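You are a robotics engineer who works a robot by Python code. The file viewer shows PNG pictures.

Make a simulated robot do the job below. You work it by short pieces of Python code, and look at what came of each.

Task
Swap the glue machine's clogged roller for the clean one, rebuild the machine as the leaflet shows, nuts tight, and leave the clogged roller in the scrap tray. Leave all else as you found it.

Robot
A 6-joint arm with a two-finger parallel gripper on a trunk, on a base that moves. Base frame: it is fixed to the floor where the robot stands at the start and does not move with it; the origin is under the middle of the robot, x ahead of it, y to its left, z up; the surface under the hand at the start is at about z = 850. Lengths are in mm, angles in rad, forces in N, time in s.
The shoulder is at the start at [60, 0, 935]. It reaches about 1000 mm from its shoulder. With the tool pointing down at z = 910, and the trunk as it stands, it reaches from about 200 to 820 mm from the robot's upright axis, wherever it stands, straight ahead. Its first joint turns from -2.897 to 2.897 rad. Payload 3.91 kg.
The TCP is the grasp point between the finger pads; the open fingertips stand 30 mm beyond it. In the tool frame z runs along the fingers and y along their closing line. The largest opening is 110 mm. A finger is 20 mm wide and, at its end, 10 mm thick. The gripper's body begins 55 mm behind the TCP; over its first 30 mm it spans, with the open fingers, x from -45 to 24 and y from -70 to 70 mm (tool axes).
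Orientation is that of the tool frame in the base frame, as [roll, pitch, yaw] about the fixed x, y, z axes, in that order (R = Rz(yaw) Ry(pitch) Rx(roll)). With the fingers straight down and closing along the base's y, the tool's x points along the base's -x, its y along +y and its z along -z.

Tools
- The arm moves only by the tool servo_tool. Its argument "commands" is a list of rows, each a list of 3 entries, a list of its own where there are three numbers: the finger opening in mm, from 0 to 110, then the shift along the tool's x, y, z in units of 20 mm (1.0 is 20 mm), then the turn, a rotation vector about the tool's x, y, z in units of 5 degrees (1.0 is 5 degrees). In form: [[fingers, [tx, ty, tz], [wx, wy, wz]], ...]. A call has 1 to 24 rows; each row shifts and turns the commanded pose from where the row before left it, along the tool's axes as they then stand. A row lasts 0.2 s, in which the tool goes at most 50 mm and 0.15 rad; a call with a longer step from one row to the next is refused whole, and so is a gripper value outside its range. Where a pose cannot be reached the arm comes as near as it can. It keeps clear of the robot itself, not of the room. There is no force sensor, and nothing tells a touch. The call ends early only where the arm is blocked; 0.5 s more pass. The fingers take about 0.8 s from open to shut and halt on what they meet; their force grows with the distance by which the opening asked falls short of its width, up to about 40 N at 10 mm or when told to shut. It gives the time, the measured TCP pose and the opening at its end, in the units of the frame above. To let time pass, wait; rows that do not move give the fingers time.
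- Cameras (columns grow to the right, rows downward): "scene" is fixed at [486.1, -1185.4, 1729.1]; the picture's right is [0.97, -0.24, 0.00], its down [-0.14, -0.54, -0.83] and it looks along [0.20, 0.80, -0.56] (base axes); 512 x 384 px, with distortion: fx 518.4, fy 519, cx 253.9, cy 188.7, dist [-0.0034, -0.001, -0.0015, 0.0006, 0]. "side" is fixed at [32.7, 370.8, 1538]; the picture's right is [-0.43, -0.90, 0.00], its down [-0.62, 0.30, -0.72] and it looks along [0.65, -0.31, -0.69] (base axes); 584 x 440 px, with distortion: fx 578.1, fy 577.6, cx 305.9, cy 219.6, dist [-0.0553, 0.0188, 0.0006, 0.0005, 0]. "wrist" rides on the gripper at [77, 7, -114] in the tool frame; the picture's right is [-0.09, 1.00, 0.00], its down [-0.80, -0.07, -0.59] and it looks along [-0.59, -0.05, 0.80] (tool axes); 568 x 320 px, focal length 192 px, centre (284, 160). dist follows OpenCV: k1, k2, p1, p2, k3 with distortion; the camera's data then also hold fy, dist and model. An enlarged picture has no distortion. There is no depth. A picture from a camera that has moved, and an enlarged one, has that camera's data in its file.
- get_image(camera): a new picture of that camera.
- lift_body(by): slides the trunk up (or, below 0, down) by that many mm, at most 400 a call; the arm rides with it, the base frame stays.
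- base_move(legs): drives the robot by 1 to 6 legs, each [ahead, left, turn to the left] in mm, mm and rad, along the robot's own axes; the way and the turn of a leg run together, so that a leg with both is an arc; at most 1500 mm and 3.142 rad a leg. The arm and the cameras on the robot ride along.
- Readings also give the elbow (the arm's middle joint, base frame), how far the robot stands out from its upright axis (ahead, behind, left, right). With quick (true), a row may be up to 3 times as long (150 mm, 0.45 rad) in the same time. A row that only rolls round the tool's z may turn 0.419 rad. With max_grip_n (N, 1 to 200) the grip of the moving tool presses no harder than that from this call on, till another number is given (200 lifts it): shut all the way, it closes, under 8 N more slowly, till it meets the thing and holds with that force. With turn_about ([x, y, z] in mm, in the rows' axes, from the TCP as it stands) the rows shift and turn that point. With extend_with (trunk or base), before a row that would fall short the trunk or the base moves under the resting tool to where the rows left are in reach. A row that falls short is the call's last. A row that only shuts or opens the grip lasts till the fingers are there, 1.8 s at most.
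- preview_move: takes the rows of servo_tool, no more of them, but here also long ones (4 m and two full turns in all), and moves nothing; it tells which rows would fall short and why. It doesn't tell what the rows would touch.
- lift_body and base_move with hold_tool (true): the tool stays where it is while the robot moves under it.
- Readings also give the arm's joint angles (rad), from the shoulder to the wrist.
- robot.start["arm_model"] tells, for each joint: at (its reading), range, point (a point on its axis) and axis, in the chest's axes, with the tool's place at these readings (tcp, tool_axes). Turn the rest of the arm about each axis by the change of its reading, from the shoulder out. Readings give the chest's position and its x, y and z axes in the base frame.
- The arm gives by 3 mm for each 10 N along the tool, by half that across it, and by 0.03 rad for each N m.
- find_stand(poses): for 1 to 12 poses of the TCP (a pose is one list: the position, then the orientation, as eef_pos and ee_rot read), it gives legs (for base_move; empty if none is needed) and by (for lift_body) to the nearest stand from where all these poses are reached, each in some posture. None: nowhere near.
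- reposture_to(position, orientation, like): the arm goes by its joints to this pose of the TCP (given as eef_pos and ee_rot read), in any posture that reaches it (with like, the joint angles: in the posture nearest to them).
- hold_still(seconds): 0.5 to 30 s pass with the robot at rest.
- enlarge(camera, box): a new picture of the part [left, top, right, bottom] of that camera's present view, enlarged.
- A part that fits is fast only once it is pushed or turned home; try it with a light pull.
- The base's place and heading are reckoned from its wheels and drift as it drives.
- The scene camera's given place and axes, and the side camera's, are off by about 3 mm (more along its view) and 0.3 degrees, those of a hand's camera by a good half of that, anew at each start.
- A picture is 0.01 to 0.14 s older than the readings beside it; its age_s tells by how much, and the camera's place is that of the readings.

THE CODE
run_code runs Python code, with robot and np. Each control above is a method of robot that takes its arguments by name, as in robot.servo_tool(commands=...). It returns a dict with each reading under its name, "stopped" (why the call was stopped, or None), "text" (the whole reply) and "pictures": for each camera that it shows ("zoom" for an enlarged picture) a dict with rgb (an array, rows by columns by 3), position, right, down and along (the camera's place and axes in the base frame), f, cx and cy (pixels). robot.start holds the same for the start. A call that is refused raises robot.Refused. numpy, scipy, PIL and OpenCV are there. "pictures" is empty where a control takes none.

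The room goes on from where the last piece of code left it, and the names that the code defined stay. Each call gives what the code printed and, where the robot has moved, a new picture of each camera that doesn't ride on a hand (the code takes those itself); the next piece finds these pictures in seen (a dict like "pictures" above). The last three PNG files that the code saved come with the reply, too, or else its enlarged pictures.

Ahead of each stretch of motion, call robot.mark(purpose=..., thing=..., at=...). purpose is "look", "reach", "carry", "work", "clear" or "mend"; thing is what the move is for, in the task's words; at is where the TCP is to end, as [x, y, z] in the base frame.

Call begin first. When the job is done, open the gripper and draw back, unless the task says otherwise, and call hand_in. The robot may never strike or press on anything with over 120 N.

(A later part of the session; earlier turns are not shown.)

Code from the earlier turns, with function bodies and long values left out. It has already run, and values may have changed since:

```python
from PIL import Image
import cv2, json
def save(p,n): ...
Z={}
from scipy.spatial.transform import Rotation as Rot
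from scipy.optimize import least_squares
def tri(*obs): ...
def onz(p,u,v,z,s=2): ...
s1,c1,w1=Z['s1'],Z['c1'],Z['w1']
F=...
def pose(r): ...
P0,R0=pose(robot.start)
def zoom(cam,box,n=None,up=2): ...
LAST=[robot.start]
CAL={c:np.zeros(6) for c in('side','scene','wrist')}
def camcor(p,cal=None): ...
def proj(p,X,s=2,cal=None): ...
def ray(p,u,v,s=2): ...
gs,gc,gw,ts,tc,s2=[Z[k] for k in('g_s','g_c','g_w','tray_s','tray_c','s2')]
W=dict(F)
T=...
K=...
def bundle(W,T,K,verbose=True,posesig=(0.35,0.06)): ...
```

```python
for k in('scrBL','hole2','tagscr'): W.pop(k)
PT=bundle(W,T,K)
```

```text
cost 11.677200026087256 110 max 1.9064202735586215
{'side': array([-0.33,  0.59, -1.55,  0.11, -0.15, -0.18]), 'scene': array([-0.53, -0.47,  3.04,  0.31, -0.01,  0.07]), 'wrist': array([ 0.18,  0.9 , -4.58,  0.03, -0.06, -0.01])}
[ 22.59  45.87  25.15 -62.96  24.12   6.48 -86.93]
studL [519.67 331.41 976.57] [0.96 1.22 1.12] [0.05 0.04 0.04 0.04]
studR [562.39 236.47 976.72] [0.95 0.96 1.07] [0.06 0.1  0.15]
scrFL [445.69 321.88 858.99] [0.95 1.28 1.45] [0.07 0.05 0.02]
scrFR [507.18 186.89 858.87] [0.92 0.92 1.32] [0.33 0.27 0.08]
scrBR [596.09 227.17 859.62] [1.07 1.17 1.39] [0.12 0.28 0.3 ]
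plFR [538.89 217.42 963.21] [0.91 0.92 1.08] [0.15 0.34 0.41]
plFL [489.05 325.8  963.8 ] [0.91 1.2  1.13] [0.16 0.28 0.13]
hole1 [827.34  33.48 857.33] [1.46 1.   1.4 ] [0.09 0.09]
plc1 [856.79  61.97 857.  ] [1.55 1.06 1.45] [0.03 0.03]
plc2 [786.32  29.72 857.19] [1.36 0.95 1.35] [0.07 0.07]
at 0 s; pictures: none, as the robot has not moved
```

```python
th=np.radians(24.45)
O=(PT['studL']+PT['studR'])/2; O[2]=0
def setframe(th_,O_):
    global th,O,V,U,MR
    th=th_;O=np.array([O_[0],O_[1],0.]);V=np.array([np.cos(th),np.sin(th),0]);U=np.array([-np.sin(th),np.cos(th),0]);MR=np.array([V,U,[0,0,1]]).T
setframe(th,O)
def loc(X): return (np.array(X)-O)@MR   # (v back, u left, z)
def wor(v,u=None,z=None):
    if u is not None: v=[v,u,z]
    return O+np.array(v,float)@MR.T
def onp(p,a,b,ax,val):
    c,d=ray(p,a,b);c=loc(c);d=d@MR;return c+d*(val-c[ax])/d[ax]
for k in PT: print(k,loc(PT[k]))
print('plate bottom FL',onp(s2,429,439,1,59.7))
print('cheek L top front outer',onp(s2,494,475,1,59.7),'inner',onp(s2,562,419,2,955.5))
print('slot front top',onp(s2,433,443,1,59.7),'slot back top',onp(s2,380,403,1,59.7),'slot bottom f',onp(s2,492,695,1,59.7),'b',onp(s2,440,640,1,59.7))
print('back top',onp(s2,236,296,1,59.7),'knee front',onp(s2,670,838,1,59.7),'knee back',onp(s2,284,540,1,59.7),'foot',onp(s1,531,727,1,59.7))
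print('R cheek top front outer',tri((s1,751,199),(c1,494,372))[0]@MR-O@MR,'inner',loc(tri((s1,721,222),(c1,473,357))[0]))
print('front wall top',onp(s1,556,634,1,47),onp(s1,795,431,1,-47))
for v in(-15,-16,-17): print('axle ends',v,onp(s2,380,532,0,v),onp(s2,421,691,0,v),onp(c1,575,525,0,v),onp(c1,584,436,0,v))
print('slot R', onp(c1,551,531,1,-59.7),onp(c1,541,358,1,-59.7),onp(c1,560,351,1,-59.7))
print('nut L edge',[np.round(onp(s2,a,b,2,977),1) for a,b in[(191,190),(402,170),(321,97),(272,262)]])
Z['cl']=cl=zoom('side',[0,320,130,440])
print('clean axle R end',loc(tri((cl,654,121),(c1,589,210))[0]),tri((cl,654,121),(c1,589,210))[1])
print('holder corners',onp(cl,645,90,2,858),onp(cl,822,252,2,858),onp(cl,112,820,2,858),'screws',onp(cl,776,249,2,859),onp(cl,106,773,2,859), loc(tri((cl,645,90),(c1,686,262))[0]))
for a,b in[((440,124),(815,297)),((105,350),(590,168)),((705,684),(153,360)),((1028,415),(375,510))]:
    X,e=tri((ts,*a),(tc,*b));print('tray',X,loc(X),e)
```

```text
studL [  0.2   52.05 976.57]
studR [ -0.2  -52.05 976.72]
scrFL [-71.09  74.   858.99]
scrFR [-70.99 -74.34 858.87]
scrBR [ 26.62 -74.47 859.62]
plFR [-29.48 -59.67 963.21]
plFL [-29.99  59.62 963.8 ]
hole1 [ 156.97 -346.5   857.33]
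plc1 [ 195.57 -332.76  857.  ]
plc2 [ 118.07 -332.95  857.19]
plate bottom FL [-30.01  59.7  955.51]
cheek L top front outer [-43.24  59.7  959.54] inner [-40.57  46.65 955.5 ]
slot front top [-30.73  59.7  955.3 ] slot back top [-20.36  59.7  954.75] slot bottom f [-30.07  59.7  898.81] b [-20.36  59.7  902.44]
back top [  8.71  59.7  952.76] knee front [-65.21  59.7  899.65] knee back [ 14.03  59.7  894.13] foot [-64.79  59.7  865.96]
R cheek top front outer [-38.96 -58.11 954.15] inner [-39.23 -46.69 954.56]
front wall top [-65.47  47.   895.31] [-60.42 -47.   881.69]
axle ends -15 [-15.    61.32 923.81] [-15.    61.36 887.26] [-15.   -51.36 889.24] [-15.   -63.73 926.17]
axle ends -16 [-16.    61.87 925.3 ] [-16.    61.92 888.84] [-16.   -53.32 890.54] [-16.   -65.67 927.41]
axle ends -17 [-17.    62.43 926.79] [-17.    62.48 890.42] [-17.   -55.29 891.85] [-17.   -67.62 928.66]
slot R [-27.43 -59.7  895.76] [-24.11 -59.7  954.3 ] [-17.67 -59.7  954.41]
nut L edge [array([  8.4,  62. , 977. ]), array([ -9.7,  42.4, 977. ]), array([  7.6,  41.2, 977. ]), array([ -8.6,  62.9, 977. ])]
clean axle R end [ 98.15 134.96 882.78] [0.36 0.36]
holder corners [125.21 125.99 858.  ] [ 67.18 125.87 858.  ] [ 65.47 273.09 858.  ] screws [ 73.75 131.4  859.  ] [ 73.43 269.36 859.  ] [127.55 125.46 856.49]
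tray [912.5  130.62 884.18] [ 274.7  -293.33  884.18] [0.36 0.36]
tray [866.35 223.85 883.45] [ 271.27 -189.35  883.45] [0.54 0.54]
tray [710.48 145.5  883.53] [  96.95 -196.17  883.53] [0.42 0.42]
tray [757.84  51.76 883.85] [ 101.27 -301.1   883.85] [0.87 0.87]
at 0 s; pictures: 021_zoom.png
```

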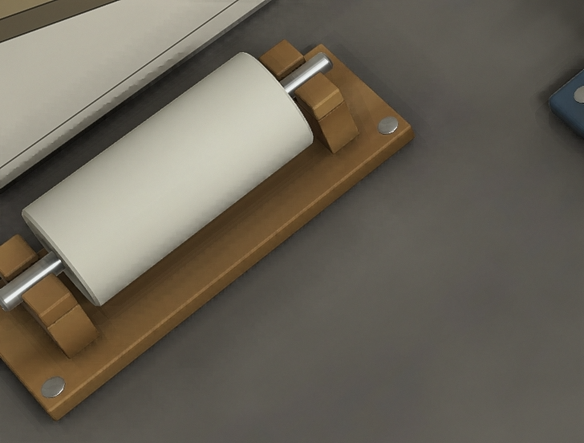

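```python
from PIL import ImageDraw
def overlay(p,lines,n,up=2):
    im=Image.fromarray(p['rgb']).resize((p['rgb'].shape[1]*up,p['rgb'].shape[0]*up),Image.LANCZOS);d=ImageDraw.Draw(im)
    for L in lines:
        q=proj(p,np.array(L),up); d.line([tuple(a) for a in q],fill=(0,255,0),width=1)
    im.save(n)
aa=np.linspace(0,2*np.pi,49)
def circU(v,u,z,r): return [wor(v+r*np.cos(a),u,z+r*np.sin(a)) for a in aa]
def circZ(v,u,z,r): return [wor(v+r*np.cos(a),u+r*np.sin(a),z) for a in aa]
for uu in (58,58.5):
  print('slot front top',onp(s2,433,443,1,uu),'slot back top',onp(s2,380,403,1,uu),'slot bottom f',onp(s2,492,695,1,uu),'b',onp(s2,440,640,1,uu))
print('slot R', onp(c1,551,531,1,-58),onp(c1,541,358,1,-58),onp(c1,560,351,1,-58))
for v in(-22.3,): print('axle ends',v,onp(s2,380,532,0,v),onp(s2,421,691,0,v),onp(c1,575,525,0,v),onp(c1,584,436,0,v))
print('front wall',onp(s1,556,634,1,46.5),onp(s1,795,431,1,-46.5),onp(s1,556,634,0,-60),onp(s1,795,431,0,-60))
vc=-22.3
M=[circU(vc,u,899,20) for u in(-44,44)]+[circU(vc,u,934,14) for u in(-44,44)]+[circU(vc,u,899,4) for u in(-65.5,65.5)]+[circU(vc,65.5,934,4)]+[circU(vc,u,934,15) for u in(-62,-77)]
M+=[circZ(0,u,z,14) for u in(-52,52) for z in(977,967)]
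M+=[[wor(v,u,963.5) for v,u in[(-30,-59.7),(-30,59.7),(8,59.7),(8,-59.7),(-30,-59.7)]]]
overlay(s1,M,'a.png');overlay(c1,M,'b.png');overlay(s2,M,'c.png')
```

```text
slot front top [-27.81  58.   951.01] slot back top [-17.37  58.   950.45] slot bottom f [-27.15  58.   894.11] b [-17.37  58.   897.76]
slot front top [-28.67  58.5  952.27] slot back top [-18.25  58.5  951.72] slot bottom f [-28.01  58.5  895.49] b [-18.25  58.5  899.14]
slot R [-26.58 -58.   894.63] [-23.25 -58.   953.25] [-16.8  -58.   953.36]
axle ends -22.3 [-22.3   65.38 934.69] [-22.3   65.42 898.79] [-22.3  -65.7  898.77] [-22.3  -77.93 935.28]
front wall [-64.73  46.5  893.99] [-60.97 -46.5  882.66] [-60.    43.32 885.59] [-60.   -47.39 880.93]
at 0 s; pictures: a.png, b.png, c.png
```

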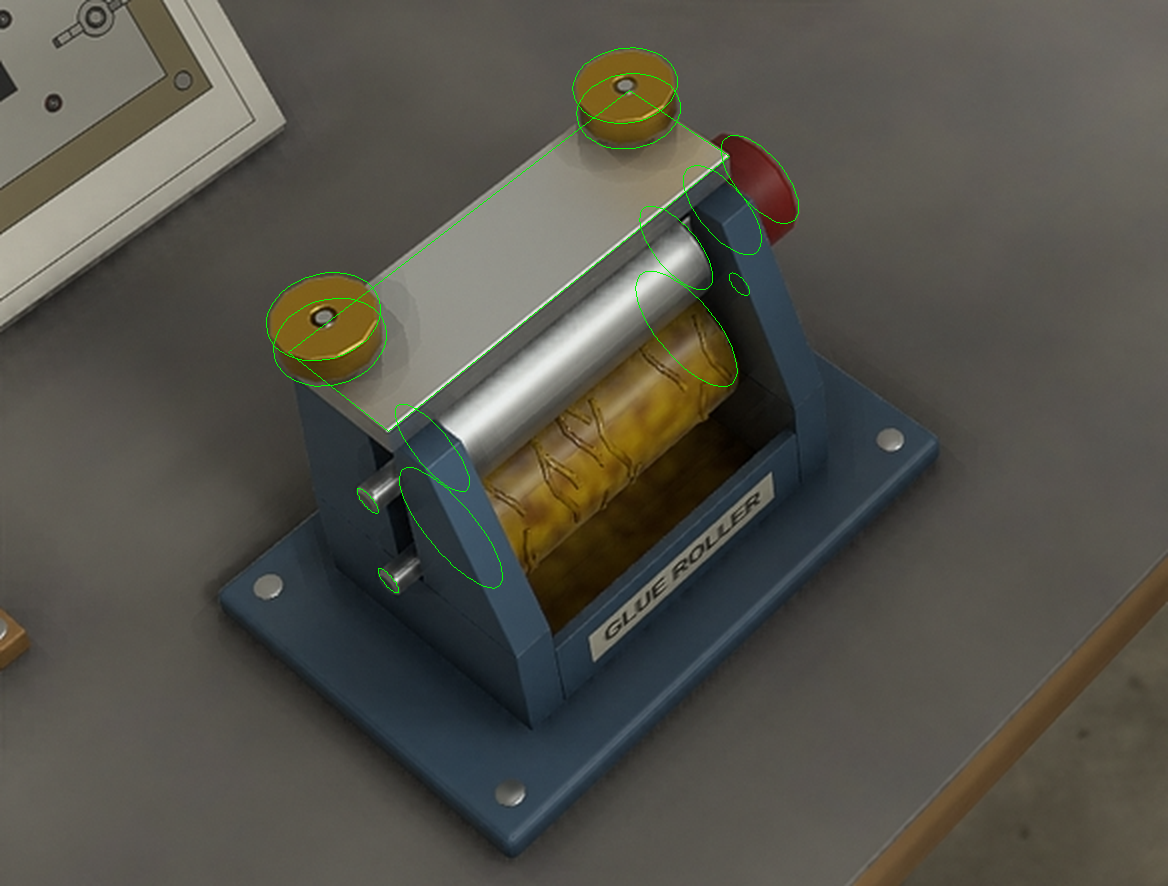

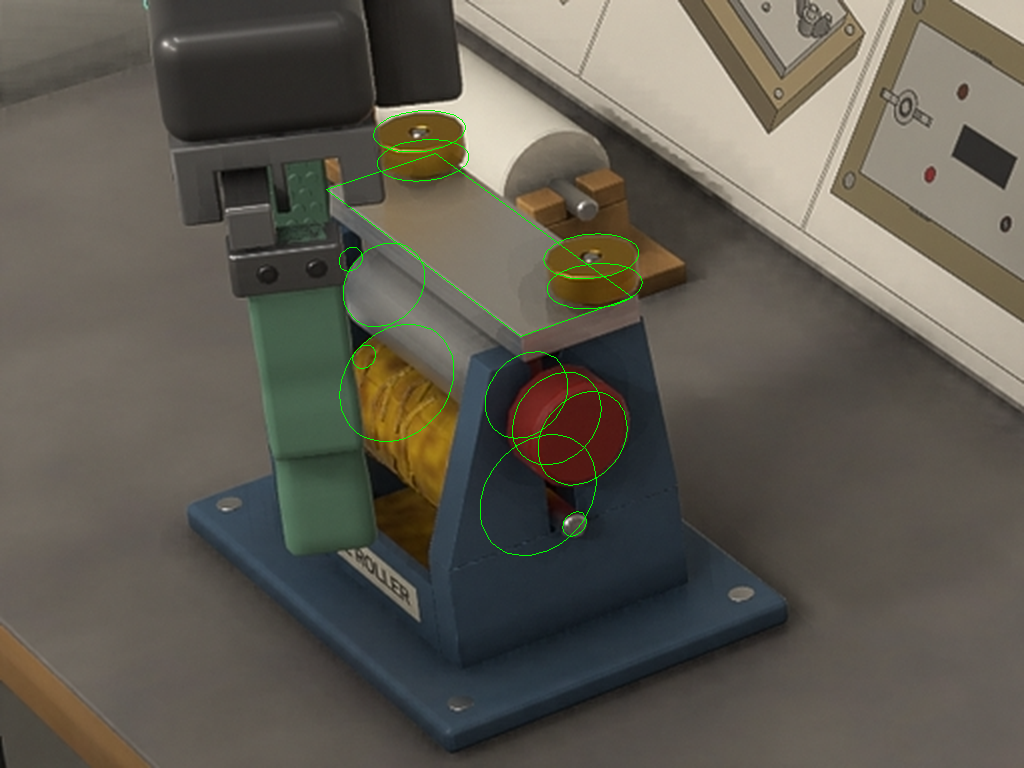

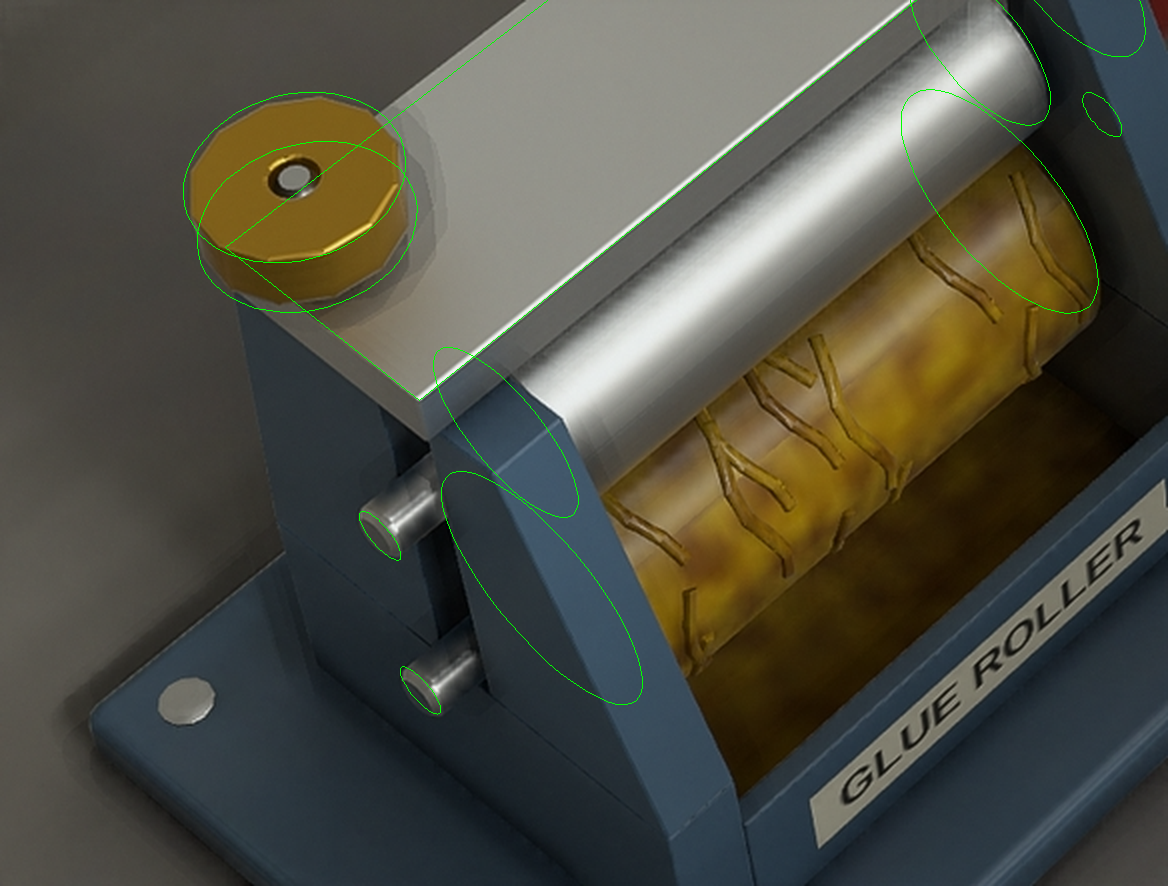

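```python
def box(cam,X,half):
    p=robot.start['pictures'][cam] if cam!='wrist' else robot.get_image(camera='wrist')['pictures']['wrist']
    d=np.array(X)-p['position'];z=d@p['along'];x,y=d@p['right']/z,d@p['down']/z
    k=1+(p['dist'][0]*(x*x+y*y) if 'dist' in p else 0)
    u,v=p['cx']+p['f']*x*k,p['cy']+p['f']*y*k
    H,Wd=p['rgb'].shape[:2];hw=half;hh=half*H/Wd
    u=np.clip(u,hw,Wd-hw);v=np.clip(v,hh,H-hh)
    return [u-hw,v-hh,u+hw,v+hh]
def look(cam,X,half=None,n=None,up=2):
    half=half or {'side':49,'scene':43,'wrist':48}[cam]
    return zoom(cam,box(cam,X,half),n,up)
def topview(p,v0,u0,z,half=20,sc=20):
    # picture as seen from above: v up, u to the left
    g=(np.arange(int(2*half*sc))+.5)/sc-half
    uu,vv=np.meshgrid(u0-g,v0-g)
    X=wor(np.stack([vv,uu,np.full_like(uu,z)],-1))
    q=proj(p,X,1).astype(np.float32)-.5
    return cv2.remap(p['rgb'],q[...,0],q[...,1],cv2.INTER_CUBIC)
nL=look('side',PT['studL']);nR=look('side',PT['studR'])
Image.fromarray(np.hstack([topview(nL,0,52,976.5,16,18),topview(nR,0,-52,976.5,16,18)])).save('a.png')
fs=zoom('side',[0,0,584,440]);fc=zoom('scene',[0,0,512,384])
Image.fromarray(np.hstack([topview(fs,80,-50,850,400,.8),topview(fc,80,-50,850,400,.8)])).save('b.png')
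print('leaflet corner',onp(s1,286,124,2,852),onp(fs,2*1,2*363,2,852),'table edge',onp(s1,850,884,2,850),onp(s1,1166,558,2,850))
X,e=tri((fs,2*65,2*83),(fc,2*244,2*69));print('leaflet top',loc(X),e)
print(robot.find_stand(poses=[[list(wor(175,-245,890)),[np.pi,0,np.pi+th]],[list(wor(98,200,903)),[np.pi,0,np.pi/2+th]],[list(wor(-22,0,1060)),[np.pi,0,np.pi/2+th]]])['text'])
```

```text
leaflet corner [166.49 -45.16 852.  ] [178.38 232.23 852.  ] table edge [-152.79   32.48  850.  ] [-153.35  -98.78  850.  ]
leaflet top [ 310.53  -41.73 1122.73] [2.68 2.68]
Traceback (most recent call last):
  File "code13", line 26, in <module>
    print(robot.find_stand(poses=[[list(wor(175,-245,890)),[np.pi,0,np.pi+th]],[list(wor(98,200,903)),[np.pi,0,np.pi/2+th]],[list(wor(-22,0,1060)),[np.pi,0,np.pi/2+th]]])['text'])
          ~~~~~~~~~~~~~~~~^^^^^^^^^^^^^^^^^^^^^^^^^^^^^^^^^^^^^^^^^^^^^^^^^^^^^^^^^^^^^^^^^^^^^^^^^^^^^^^^^^^^^^^^^^^^^^^^^^^^^^^^^^^^^^^^^^^^^^^^^^^^^^^^^^^^^^^^^^^^^^^^
Refused: a pose must be a list of 6 entries
at 0 s; pictures: a.png, b.png
```

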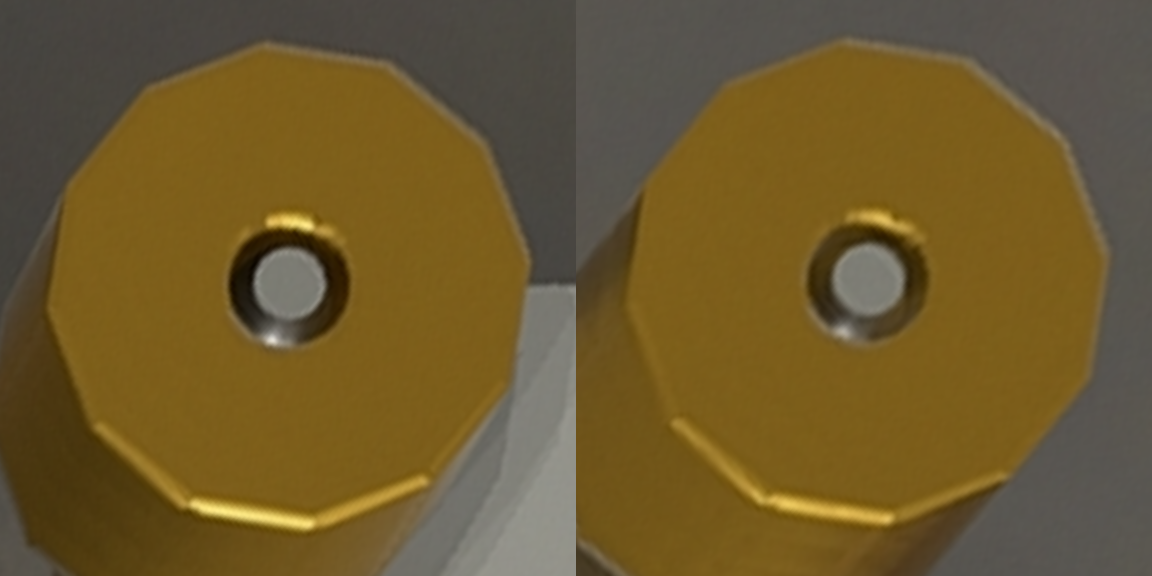

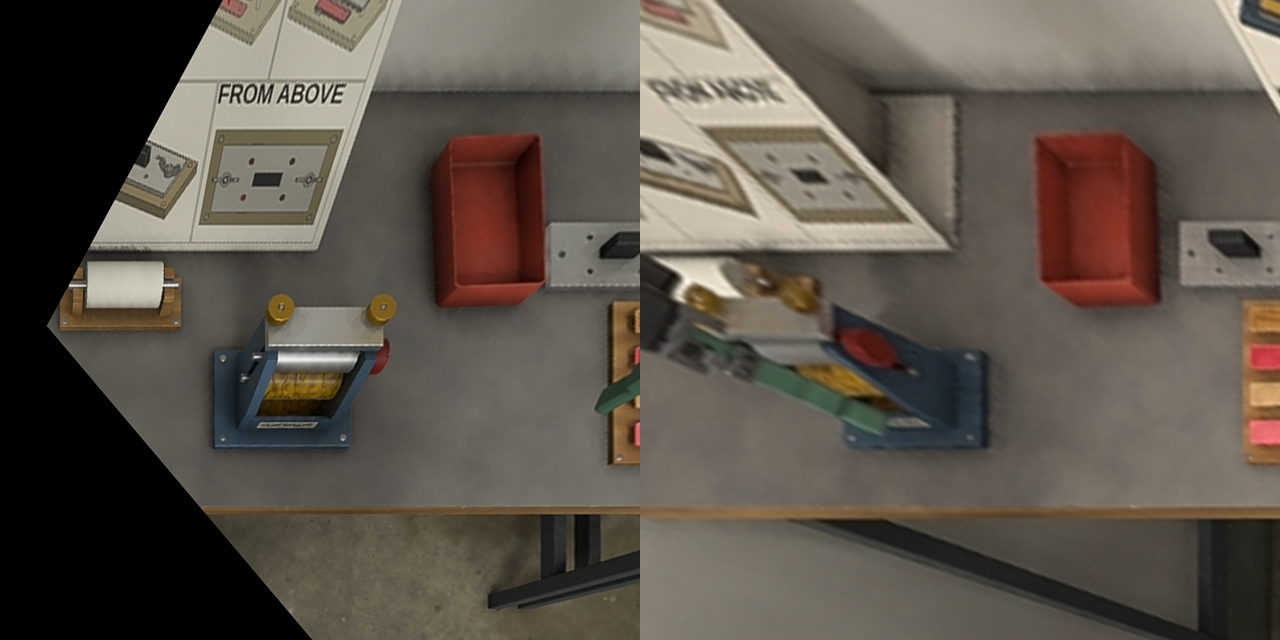

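```python
def Rpsi(psi,tilt=(0,0)):
    return Rot.from_rotvec(np.radians([tilt[0],tilt[1],0])).as_matrix()@Rot.from_euler('xyz',[np.pi,0,np.pi+np.radians(psi)]).as_matrix()
C={'P':P0.copy(),'psi':0.,'g':110.}
def mpsi(R,near):
    a=np.degrees(np.arctan2(-R[0,1],R[1,1])); return a+360*np.round((near-a)/360)
def report(r):
    P,R=pose(r); LAST[0]=r
    e=np.degrees(Rot.from_matrix(R@Rpsi(C['psi']).T).as_rotvec())
    print('t',r['time_s'],'stop',r['stopped'],'loc',loc(P),'err(v,u,z)',(P-C['P'])@MR,'psi %.2f'%mpsi(R,C['psi']),'rot err',e@MR,'g',r['grip_width'],'J',r['joint angles'][0],r['joint angles'][-1])
def mkrows(pts):
    rows=[];P=C['P'].copy();psi=C['psi']
    for Q,ps,g in pts:
        rows.append([float(g),[float(x) for x in (np.array(Q)-P)@Rpsi(psi)/20],[0.,0.,float(-(ps-psi)/5)]])
        P=np.array(Q);psi=ps
    return rows
def run(pts,preview=False,**kw):
    if preview:
        print(robot.preview_move(commands=mkrows(pts[:24]))['text']);return
    for i in range(0,len(pts),24):
        part=pts[i:i+24]
        r=robot.servo_tool(commands=mkrows(part),**kw)
        C['P']=np.array(part[-1][0],float);C['psi']=part[-1][1];C['g']=part[-1][2]
        report(r)
        if r['stopped']: print(r['text']);raise RuntimeError('stopped')
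    return r
def seg(a,Q=None,psi=None,g=None,step=40,dpsi=8.2,n=None,ease=False):
    P,ps,gg=a
    Q=P if Q is None else np.array(Q,float);psi=ps if psi is None else psi;g=gg if g is None else g
    n=n or max(1,int(np.ceil(max(np.linalg.norm(Q-P)/step,abs(psi-ps)/dpsi)-1e-6)))
    t=np.arange(1,n+1)/n
    if ease: t=.5*t+.5*(3*t*t-2*t**3)
    return [(P+(Q-P)*s,ps+(psi-ps)*s,g) for s in t]
def cur(): return (C['P'].copy(),C['psi'],C['g'])
def path(*ss):
    pts=[cur()]
    for s in ss: pts+=seg(pts[-1],**s)
    return pts[1:]
def mark(p,t,at): robot.mark(purpose=p,thing=t,at=[round(float(x),1) for x in at])
def flow(ws,psi=None,g=None,step=42,dpsi=8.2,rad=30,turn=(0,1),gat=0.,n=None):
    # rounded polyline from the present pose through ws; the hand turns over the part 'turn' of the way
    P=[C['P']]+[np.array(w,float) for w in ws];pl=[P[0]]
    for a,b,c in zip(P,P[1:],P[2:]):
        r=min(rad,np.linalg.norm(b-a)*.5,np.linalg.norm(c-b)*.5)
        s=b+(a-b)/np.linalg.norm(a-b)*r;e=b+(c-b)/np.linalg.norm(c-b)*r
        pl+=[(1-t)**2*s+2*t*(1-t)*b+t*t*e for t in np.linspace(0,1,9)]
    pl=np.array(pl+[P[-1]]);L=np.r_[0,np.cumsum(np.linalg.norm(np.diff(pl,axis=0),axis=1)+1e-9)]
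    psi=C['psi'] if psi is None else psi;g=C['g'] if g is None else g
    s=np.linspace(0,L[-1],600);X=np.array([np.interp(s,L,pl[:,i]) for i in range(3)]).T
    f=np.clip((s/L[-1]-turn[0])/(turn[1]-turn[0]),0,1);A=C['psi']+(psi-C['psi'])*f
    sm=(s[1:]+s[:-1])/2;vmax=np.minimum(step,np.minimum(np.sqrt(100+2*14*sm),np.sqrt(36+2*11*(L[-1]-sm))))
    tt=np.r_[0,np.cumsum(np.maximum(np.diff(s)/vmax,np.abs(np.diff(A))/dpsi))]
    n=n or int(np.ceil(tt[-1]));q=np.arange(1,n+1)/n*tt[-1]
    return [(np.array([np.interp(t,tt,X[:,i]) for i in range(3)]),np.interp(t,tt,A),g if np.interp(t,tt,s)>=gat*L[-1] else C['g']) for t in q]
SR=PT['studR'].copy();SL=PT['studL'].copy()
def at(X,z): return np.array([X[0],X[1],z],float)
pts=flow([at(SR,1075),at(SR,1022)],psi=-135,g=42,turn=(0,.9),rad=40)
print(len(pts));run(pts,preview=True)
print(robot.find_stand(poses=[list(wor(175,-245,890))+[np.pi,0,np.pi+th],list(wor(98,200,903))+[np.pi,0,np.pi/2+th],list(wor(-22,0,1060))+[np.pi,0,np.pi/2+th]])['text'])
mark('reach','right nut',at(SR,996))
r=run(pts);print(r['text'])
wa=zoom('wrist',[134,20,434,190],'a.png');sa=look('side',at(SR,990),70,'b.png');ca=look('scene',at(SR,990),50,'c.png')
```

```text
19
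every row is in reach
legs: [[150.0, 0.0, 0.0]]
by: 0.0
t 4.8 stop None loc [   0.83  -51.73 1019.4 ] err(v,u,z) [ 1.04  0.33 -2.6 ] psi -135.14 rot err [ 0.19  0.25 -0.14] g 41.7 J -0.555 2.913
time_s: 4.8
eef_pos: [563.2, 237.2, 1019.4]
ee_rot: [-3.137, 0.003, 0.783]
grip_width: 41.7
joint angles: [-0.555, 0.597, 0.0, 1.094, 0.003, 1.454, 2.913]
elbow: [231.4, 104.6, 1318.2]
joints allow a turn about the tool's z of: [0.0, -5.934]
trunk travel left (down, up): [-350.0, 190.0]
robot x, y, heading: [1.0, -0.5, 0.002]
stands out: [649.0, 280.0, 342.0, 280.0]
chest position: [1.6, 2.7, 935.1]
chest axes: [[1.0, 0.0001, -0.0007], [-0.0001, 1.0, -0.0012], [0.0007, 0.0012, 1.0]]
at 5 s; pictures: scene, side, a.png, b.png, c.png
```

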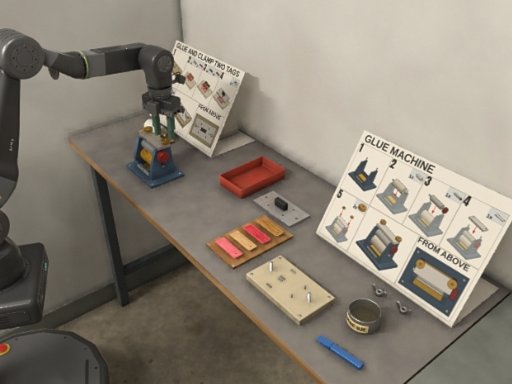

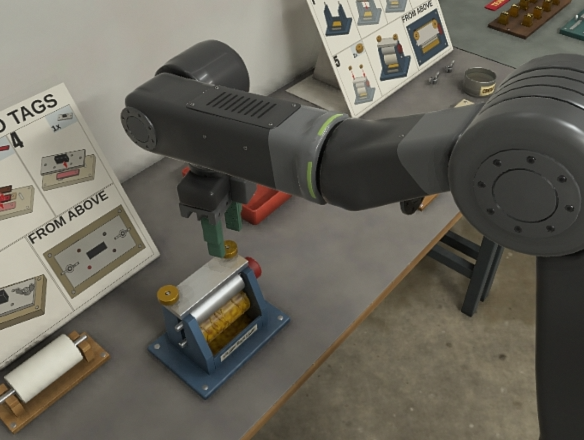

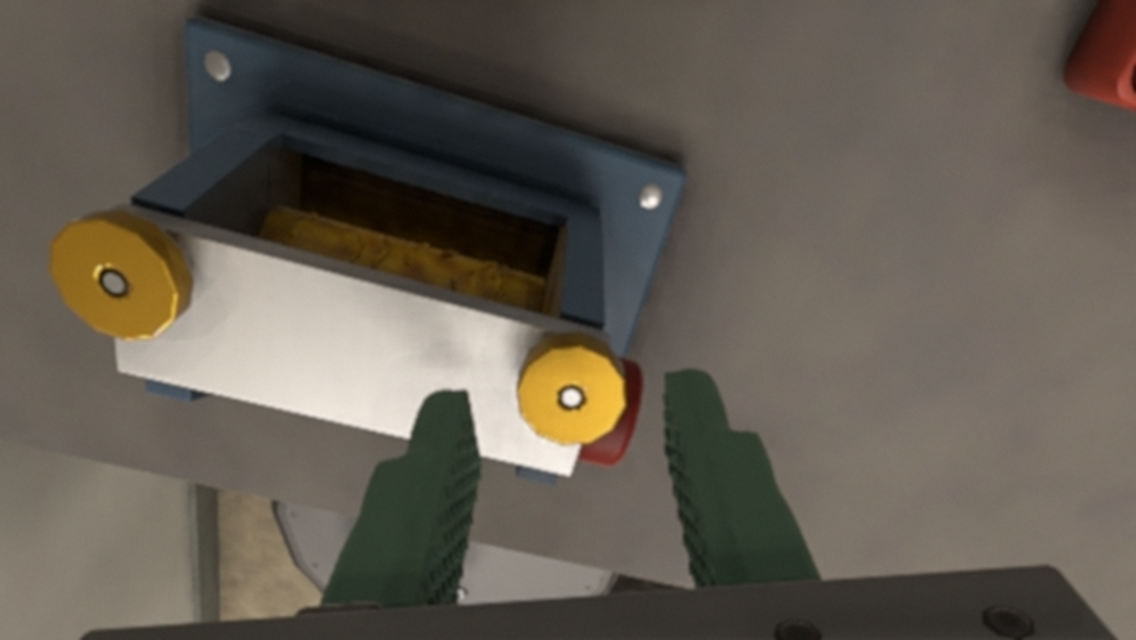

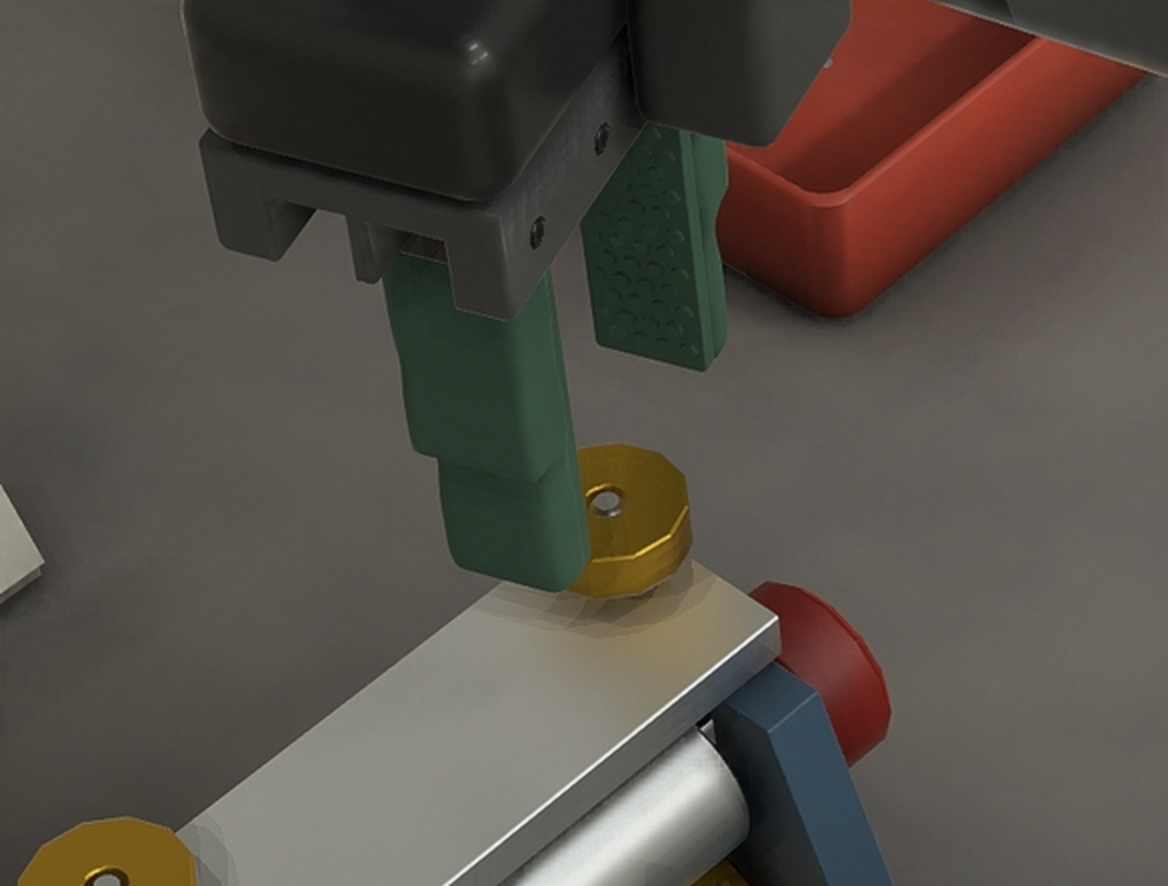

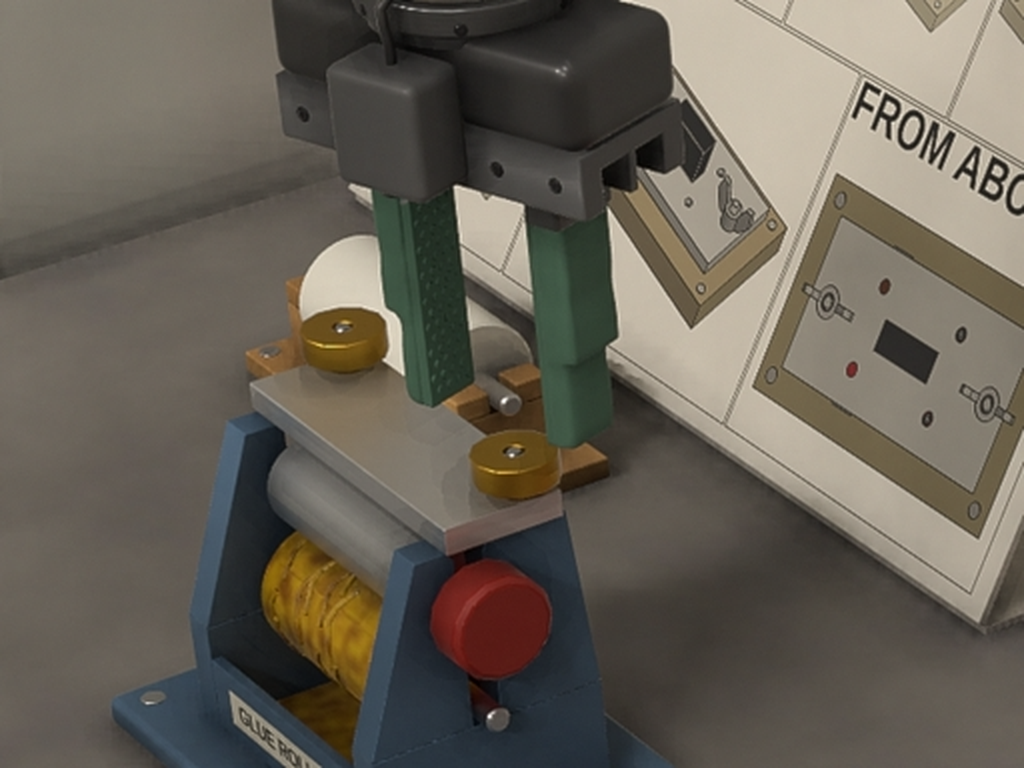

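```python
W['studL']+=[(wa,113,283),(ca,342,327)];W['studR']+=[(wa,571,397),(sa,607,502),(ca,514,451)]
W['scrBR']+=[(wa,650,196)];W['scrBL']=[(s1,268,586),(s2,187,700),(wa,218,66)]
W['plFR']+=[(wa,570,476),(sa,776,617),(ca,446,531)];W['plFL']+=[(wa,117,372),(ca,251,382)]
W['scrFL']+=[(ca,152,698)]
h=41.7/2
K2=[((10,h,30),sa,596,344),((-10,h,30),sa,706,372),((10,-h,30),wa,466,391),((10,h,30),wa,667,373),((-10,-h,30),ca,433,406),((10,-h,30),ca,473,382)]
for X,p,u,v in K2: print(X,p['cam'],proj(p,p['P']+p['R']@np.array(X)),u,v)
for k in('studL','studR','scrBR','plFR','plFL'): print(k,proj(wa,PT[k]),[o[1:] for o in W[k] if o[0] is wa])
K+=K2
PT=bundle(W,T,K)
for k in PT: print(k,loc(PT[k]))
```

```text
(10, 20.85, 30) side [594.77 346.57] 596 344
(-10, 20.85, 30) side [706.35 375.5 ] 706 372
(10, -20.85, 30) wrist [471.18 395.17] 466 391
(10, 20.85, 30) wrist [657.93 380.21] 667 373
(-10, -20.85, 30) scene [435.18 408.97] 433 406
(10, -20.85, 30) scene [478.53 382.25] 473 382
studL [119.14 290.96] [(113, 283)]
studR [568.75 405.91] [(571, 397)]
scrBR [649.96 205.3 ] [(650, 196)]
plFR [567.23 479.74] [(570, 476)]
plFL [123.47 378.56] [(117, 372)]
cost 35.488725816121054 158 max 3.522085255831371
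{'side': array([-1.59,  1.01, -1.96,  0.13, -0.09, -0.14]), 'scene': array([-0.19,  0.09,  1.26,  0.3 ,  0.02,  0.1 ]), 'wrist': array([ 0.11,  1.08, -3.11, -0.01,  0.  , -0.02])}
[ 21.75  45.73  25.1  -62.1   23.37   6.39 -86.06]
studL [520.42 331.95 975.9 ] [0.41 0.47 0.48] [0.1  0.23 0.32 0.02 0.36 0.24]
studR [563.54 236.88 975.82] [0.37 0.38 0.46] [0.13 0.11 0.22 0.36 0.04 0.28]
scrFL [446.41 322.44 857.99] [0.46 0.57 0.64] [0.1  0.04 0.22 0.3 ]
scrFR [508.02 187.18 857.85] [0.46 0.46 0.65] [0.18 0.34 0.18]
scrBR [597.44 228.26 858.01] [0.44 0.49 0.71] [0.38 0.14 0.47 0.18]
plFR [539.92 217.59 962.53] [0.37 0.37 0.46] [0.23 0.27 0.49 0.52 0.24 0.25]
plFL [489.85 326.4  963.1 ] [0.41 0.47 0.49] [0.29 0.38 0.26 0.53 0.43]
hole1 [828.5   33.01 856.39] [0.81 0.73 0.95] [0.11 0.11]
plc1 [858.02  61.52 856.06] [0.85 0.76 0.98] [0.04 0.04]
plc2 [787.42  29.3  856.23] [0.75 0.68 0.89] [0.04 0.04]
scrBL [535.98 363.03 858.21] [0.53 0.56 0.75] [0.06 0.07 0.01]
studL [  1.1   52.23 975.9 ]
studR [  1.02 -52.16 975.82]
scrFL [-70.2   74.21 857.99]
scrFR [-70.1  -74.42 857.85]
scrBR [ 28.31 -74.03 858.01]
plFR [-28.47 -59.94 962.53]
plFL [-29.02  59.83 963.1 ]
hole1 [ 157.83 -347.41  856.39]
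plc1 [ 196.5  -333.68  856.06]
plc2 [ 118.9  -333.79  856.23]
scrBL [ 28.14  74.09 858.21]
at 5 s; pictures: none, as the robot has not moved
```

```python
wb=zoom('wrist',[234,95,334,151],'a.png')
sb=look('side',at(SR,985),35,'b.png')
print(wb['P'],wb['position'],(wb['position']-wb['P'])@wb['R'],(w1['position']-P0)@R0)
print(np.array([wb['right'],wb['down'],wb['along']])@wb['R']*100,np.array([w1['right'],w1['down'],w1['along']])@R0*100)
```

```text
[ 563.2  237.2 1019.4] [ 624.   287.6 1132.9] [  78.31    6.64 -113.77] [  75.01    6.35 -111.14]
[[ -8.62  99.63  -0.13]
 [-80.17  -7.01 -59.38]
 [-59.16  -5.02  80.46]] [[ -8.96  99.6   -0.11]
 [-79.99  -7.26 -59.58]
 [-59.34  -5.26  80.32]]
at 5 s; pictures: a.png, b.png
```

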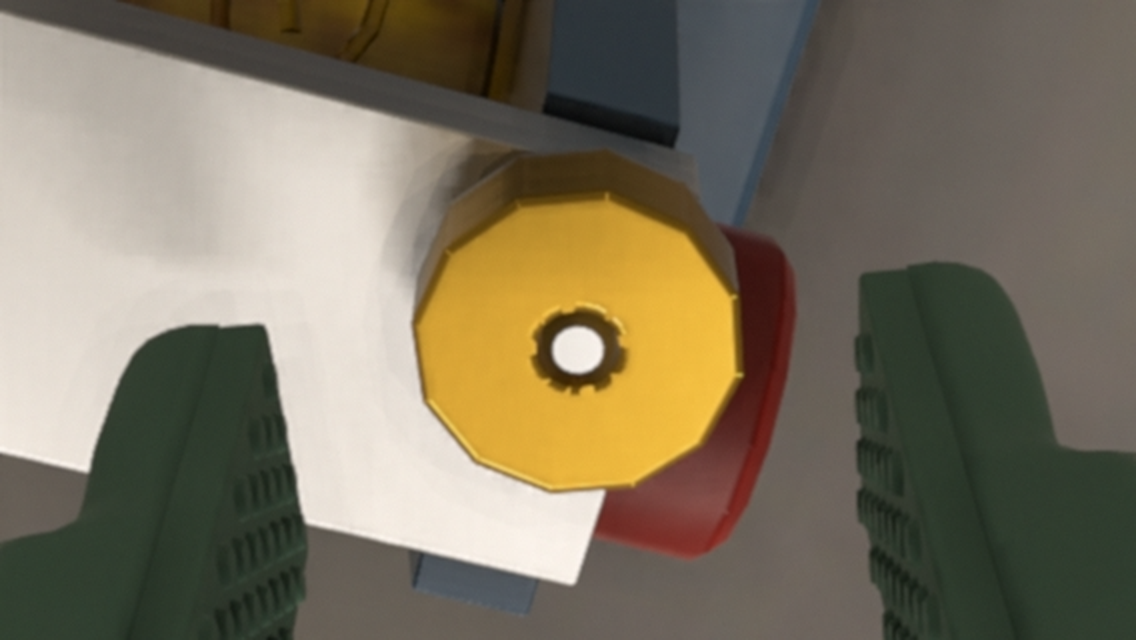

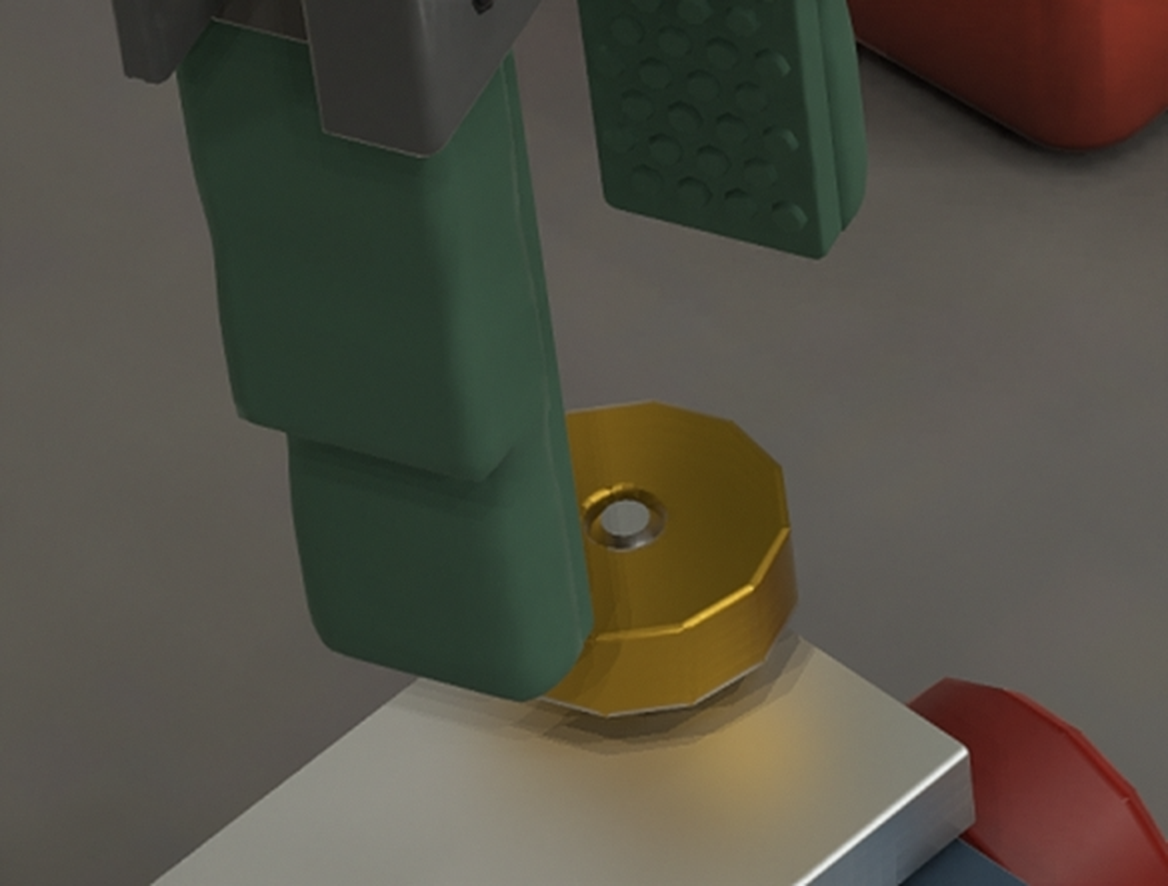

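```python
Mn=(np.array([wb['right'],wb['down'],wb['along']])@wb['R']+np.array([w1['right'],w1['down'],w1['along']])@R0)/2
Uu,_,Vt=np.linalg.svd(Mn.T);Mn=Uu@Vt;cn=np.array([77,7,-114.])
key=lambda p:tuple(np.round(p['P'],1))
DP={}
def tpose(p,dp=None):
    d=(DP if dp is None else dp).get(key(p),np.zeros(6))
    return p['P']+d[:3],Rot.from_rotvec(np.radians(d[3:])).as_matrix()@p['R']
def camcor(p,cal=None,dp=None):
    d=(CAL if cal is None else cal)[p['cam']]
    if p['cam']=='wrist':
        P,R=tpose(p,dp);c=P+R@cn;M=R@Mn
    else:
        if 'M' not in p:
            U_,_,Vt=np.linalg.svd(np.array([p['right'],p['down'],p['along']]).T);p['M']=U_@Vt
        c=np.array(p['position']);M=p['M']
    return c+M@d[:3], M@Rot.from_rotvec(np.radians(d[3:])).as_matrix()
def proj(p,X,s=2,cal=None,dp=None):
    c,M=camcor(p,cal,dp); d=(np.array(X,float)-c)@M
    return np.stack([p['cx']+p['f']*d[...,0]/d[...,2],p['cy']+p['f']*d[...,1]/d[...,2]],-1)*s
FO=np.zeros(3)
def bundle(W,T,K,verbose=True,posesig=(1.0,0.15)):
    global FO
    wk=[k for k in W if len(W[k])>1]
    cams=['side','scene','wrist']
    pp={key(o[0]):o[0] for k in wk for o in W[k] if o[0]['cam']=='wrist'}
    ps=sorted(set(pp)|{key(k[1]) for k in K}|{key(o[0]) for k in T for o in T[k]})
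    x0=np.r_[np.concatenate([CAL[c] for c in cams]),22,45,25,-62,24,6,-86,FO,np.concatenate([DP.get(k,np.zeros(6)) for k in ps]),np.concatenate([tri(*W[k])[0] for k in wk])]
    n0=28+6*len(ps)
    def res(x):
        cal={c:x[6*i:6*i+6] for i,c in enumerate(cams)}
        r=[]
        for c in cams: r+=list(cal[c]/(np.array([2,2,4,.25,.25,.25])*(0.7 if c=='wrist' else 1)))
        r+=list(x[25:28]/[.5,1,.4])
        dp={k:x[28+6*i:34+6*i] for i,k in enumerate(ps)}
        for k in ps: r+=list(dp[k][:3]/posesig[0])+list(dp[k][3:]/posesig[1])
        def tobs(p,Xt,u,v,sg):
            P,R=tpose(p,dp);return list((proj(p,P+R@np.array(Xt),2,cal,dp)-[u,v])/sg)
        a,b,c,d=x[18:22]
        TP={'r1':(a,b,d),'r2':(a,c,d),'r3':(a,-c,d),'r4':(a,-b,d),'led':x[22:25],'q1':(-a,b,d),'q2':(-a,c,d),'q3':(-a,-c,d),'q4':(-a,-b,d)}
        for k in T:
            for p,u,v in T[k]: r+=tobs(p,TP[k],u,v,1.5)
        for X,p,u,v in K: r+=tobs(p,np.array(X)+np.sign(X)*x[25:28],u,v,2)
        for i,k in enumerate(wk):
            for p,u,v in W[k]: r+=list((proj(p,x[n0+3*i:n0+3*i+3],2,cal,dp)-[u,v])/(2 if p['cam']=='wrist' and p['f']>800 else 1.2))
        return np.array(r)
    s=least_squares(res,x0,loss='soft_l1',f_scale=2);x=s.x
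    for i,c in enumerate(cams): CAL[c]=x[6*i:6*i+6].copy()
    for i,k in enumerate(ps): DP[k]=x[28+6*i:34+6*i].copy()
    FO=x[25:28].copy()
    out={k:x[n0+3*i:n0+3*i+3] for i,k in enumerate(wk)}
    if verbose:
        print('cost',s.cost,len(s.fun),'max',np.abs(s.fun).max());print(CAL);print(x[18:28]);print('mount',cn+Mn@CAL['wrist'][:3])
        for k in ps: print(np.array(k),DP[k][:3]@MR,DP[k][3:]@MR)
        for i,k in enumerate(wk): print(k,loc(out[k]),tri(*W[k])[1].max().round(2))
    return out
CAL['wrist']=np.zeros(6)
W['studR']+=[(wb,578,349),(sb,625,517)];W['plFR']+=[(wb,575,584),(sb,965,747)]
K+=[((10,-h,30),wb,264,325),((10,h,30),wb,860,275),((10,h,30),sb,605,205),((-10,h,30),sb,821,259)]
T['q4']=[(sa,538,232),(ca,303,114)];T['q3']=[(sa,602,139)];T['q2']=[(ca,497,169)];T['q1']=[(ca,556,185)]
T['r1']+=[(wa,1008,621)]
PT=bundle(W,T,K)
P,R=tpose(wb);print('stud in tool',(PT['studR']-P)@R)
for X,p,u,v in K: P,R=tpose(p);print(X,p['cam'],proj(p,P+R@(np.array(X)+np.sign(X)*FO))-[u,v])
```

```text
cost 23.05222547253169 189 max 2.0185941265450444
{'side': array([-1.1 ,  0.02, -3.1 ,  0.07, -0.06, -0.15]), 'scene': array([-0.16, -0.09,  2.39,  0.31, -0.04,  0.16]), 'wrist': array([-0.44,  1.05, -2.65,  0.07, -0.07,  0.09])}
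[ 23.4   45.95  25.19 -64.17  24.81   6.44 -88.14  -0.39   0.92   0.1 ]
mount [  77.77    6.62 -116.75]
[ 477.7   -5.4 1100.7] [ 0.08 -0.71 -0.57] [-0.02 -0.02 -0.09]
[ 563.2  237.2 1019.4] [-0.26  0.29  0.5 ] [-0.07  0.03  0.07]
studL [ -0.17  52.18 977.12] 0.28
studR [ -0.2  -52.12 977.15] 0.29
scrFL [-71.58  74.28 859.49] 0.2
scrFR [-71.57 -74.28 859.25] 0.25
scrBR [ 26.58 -74.01 859.38] 0.47
plFR [-29.73 -59.92 963.96] 0.65
plFL [-30.26  59.83 964.37] 0.4
hole1 [ 156.06 -347.09  857.56] 0.09
plc1 [ 194.68 -333.37  857.21] 0.0
plc2 [ 117.18 -333.49  857.44] 0.05
scrBL [ 26.77  74.02 859.38] 0.14
stud in tool [-0.8   0.52 42.76]
(10, -55, 30) side [-2.12 -1.28]
(-10, -55, 30) side [ 0.48 -2.01]
(10, -55, 30) wrist [-0.61  0.27]
(-10, -55, 30) wrist [-0.85 -1.11]
(10, 55, 30) wrist [ 0.17 -0.33]
(-10, 55, 30) wrist [-0.73  1.73]
(10, 20.85, 30) side [0.95 0.25]
(-10, 20.85, 30) side [-1.92 -0.25]
(10, -20.85, 30) wrist [ 1.09 -2.  ]
(10, 20.85, 30) wrist [-2.31 -0.58]
(-10, -20.85, 30) scene [-0.05  1.26]
(10, -20.85, 30) scene [ 1.52 -0.41]
(10, -20.85, 30) wrist [-0.44 -0.98]
(10, 20.85, 30) wrist [-0.27 -1.  ]
(10, 20.85, 30) side [ 1.47 -1.01]
(-10, 20.85, 30) side [-0.13  0.03]
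at 5 s; pictures: none, as the robot has not moved
```

```python
setframe(th,(PT['studL']+PT['studR'])/2)
SR=PT['studR'].copy();SL=PT['studL'].copy()
C['P']=tpose(wb)[0].copy()
mark('reach','right nut',at(SR,996.7))
r=run(path(dict(Q=at(SR,996.7),n=3,ease=True)))
r=run(path(dict(g=0)))
wa2=zoom('wrist',[234,95,334,151],'a.png');sa2=look('side',at(SR,985),49,'b.png');ca2=look('scene',at(SR,985),43,'c.png')
```

```text
t 5.9 stop None loc [ -0.13 -53.32 998.3 ] err(v,u,z) [-0.11 -1.17  1.6 ] psi -135.14 rot err [ 0.19  0.25 -0.14] g 41.7 J -0.553 2.911
t 6.9 stop None loc [ -0.21 -52.52 998.3 ] err(v,u,z) [-0.19 -0.37  1.6 ] psi -135.02 rot err [-0.25  0.09 -0.02] g 24.5 J -0.557 2.913
at 7 s; pictures: scene, side, a.png, b.png, c.png
```

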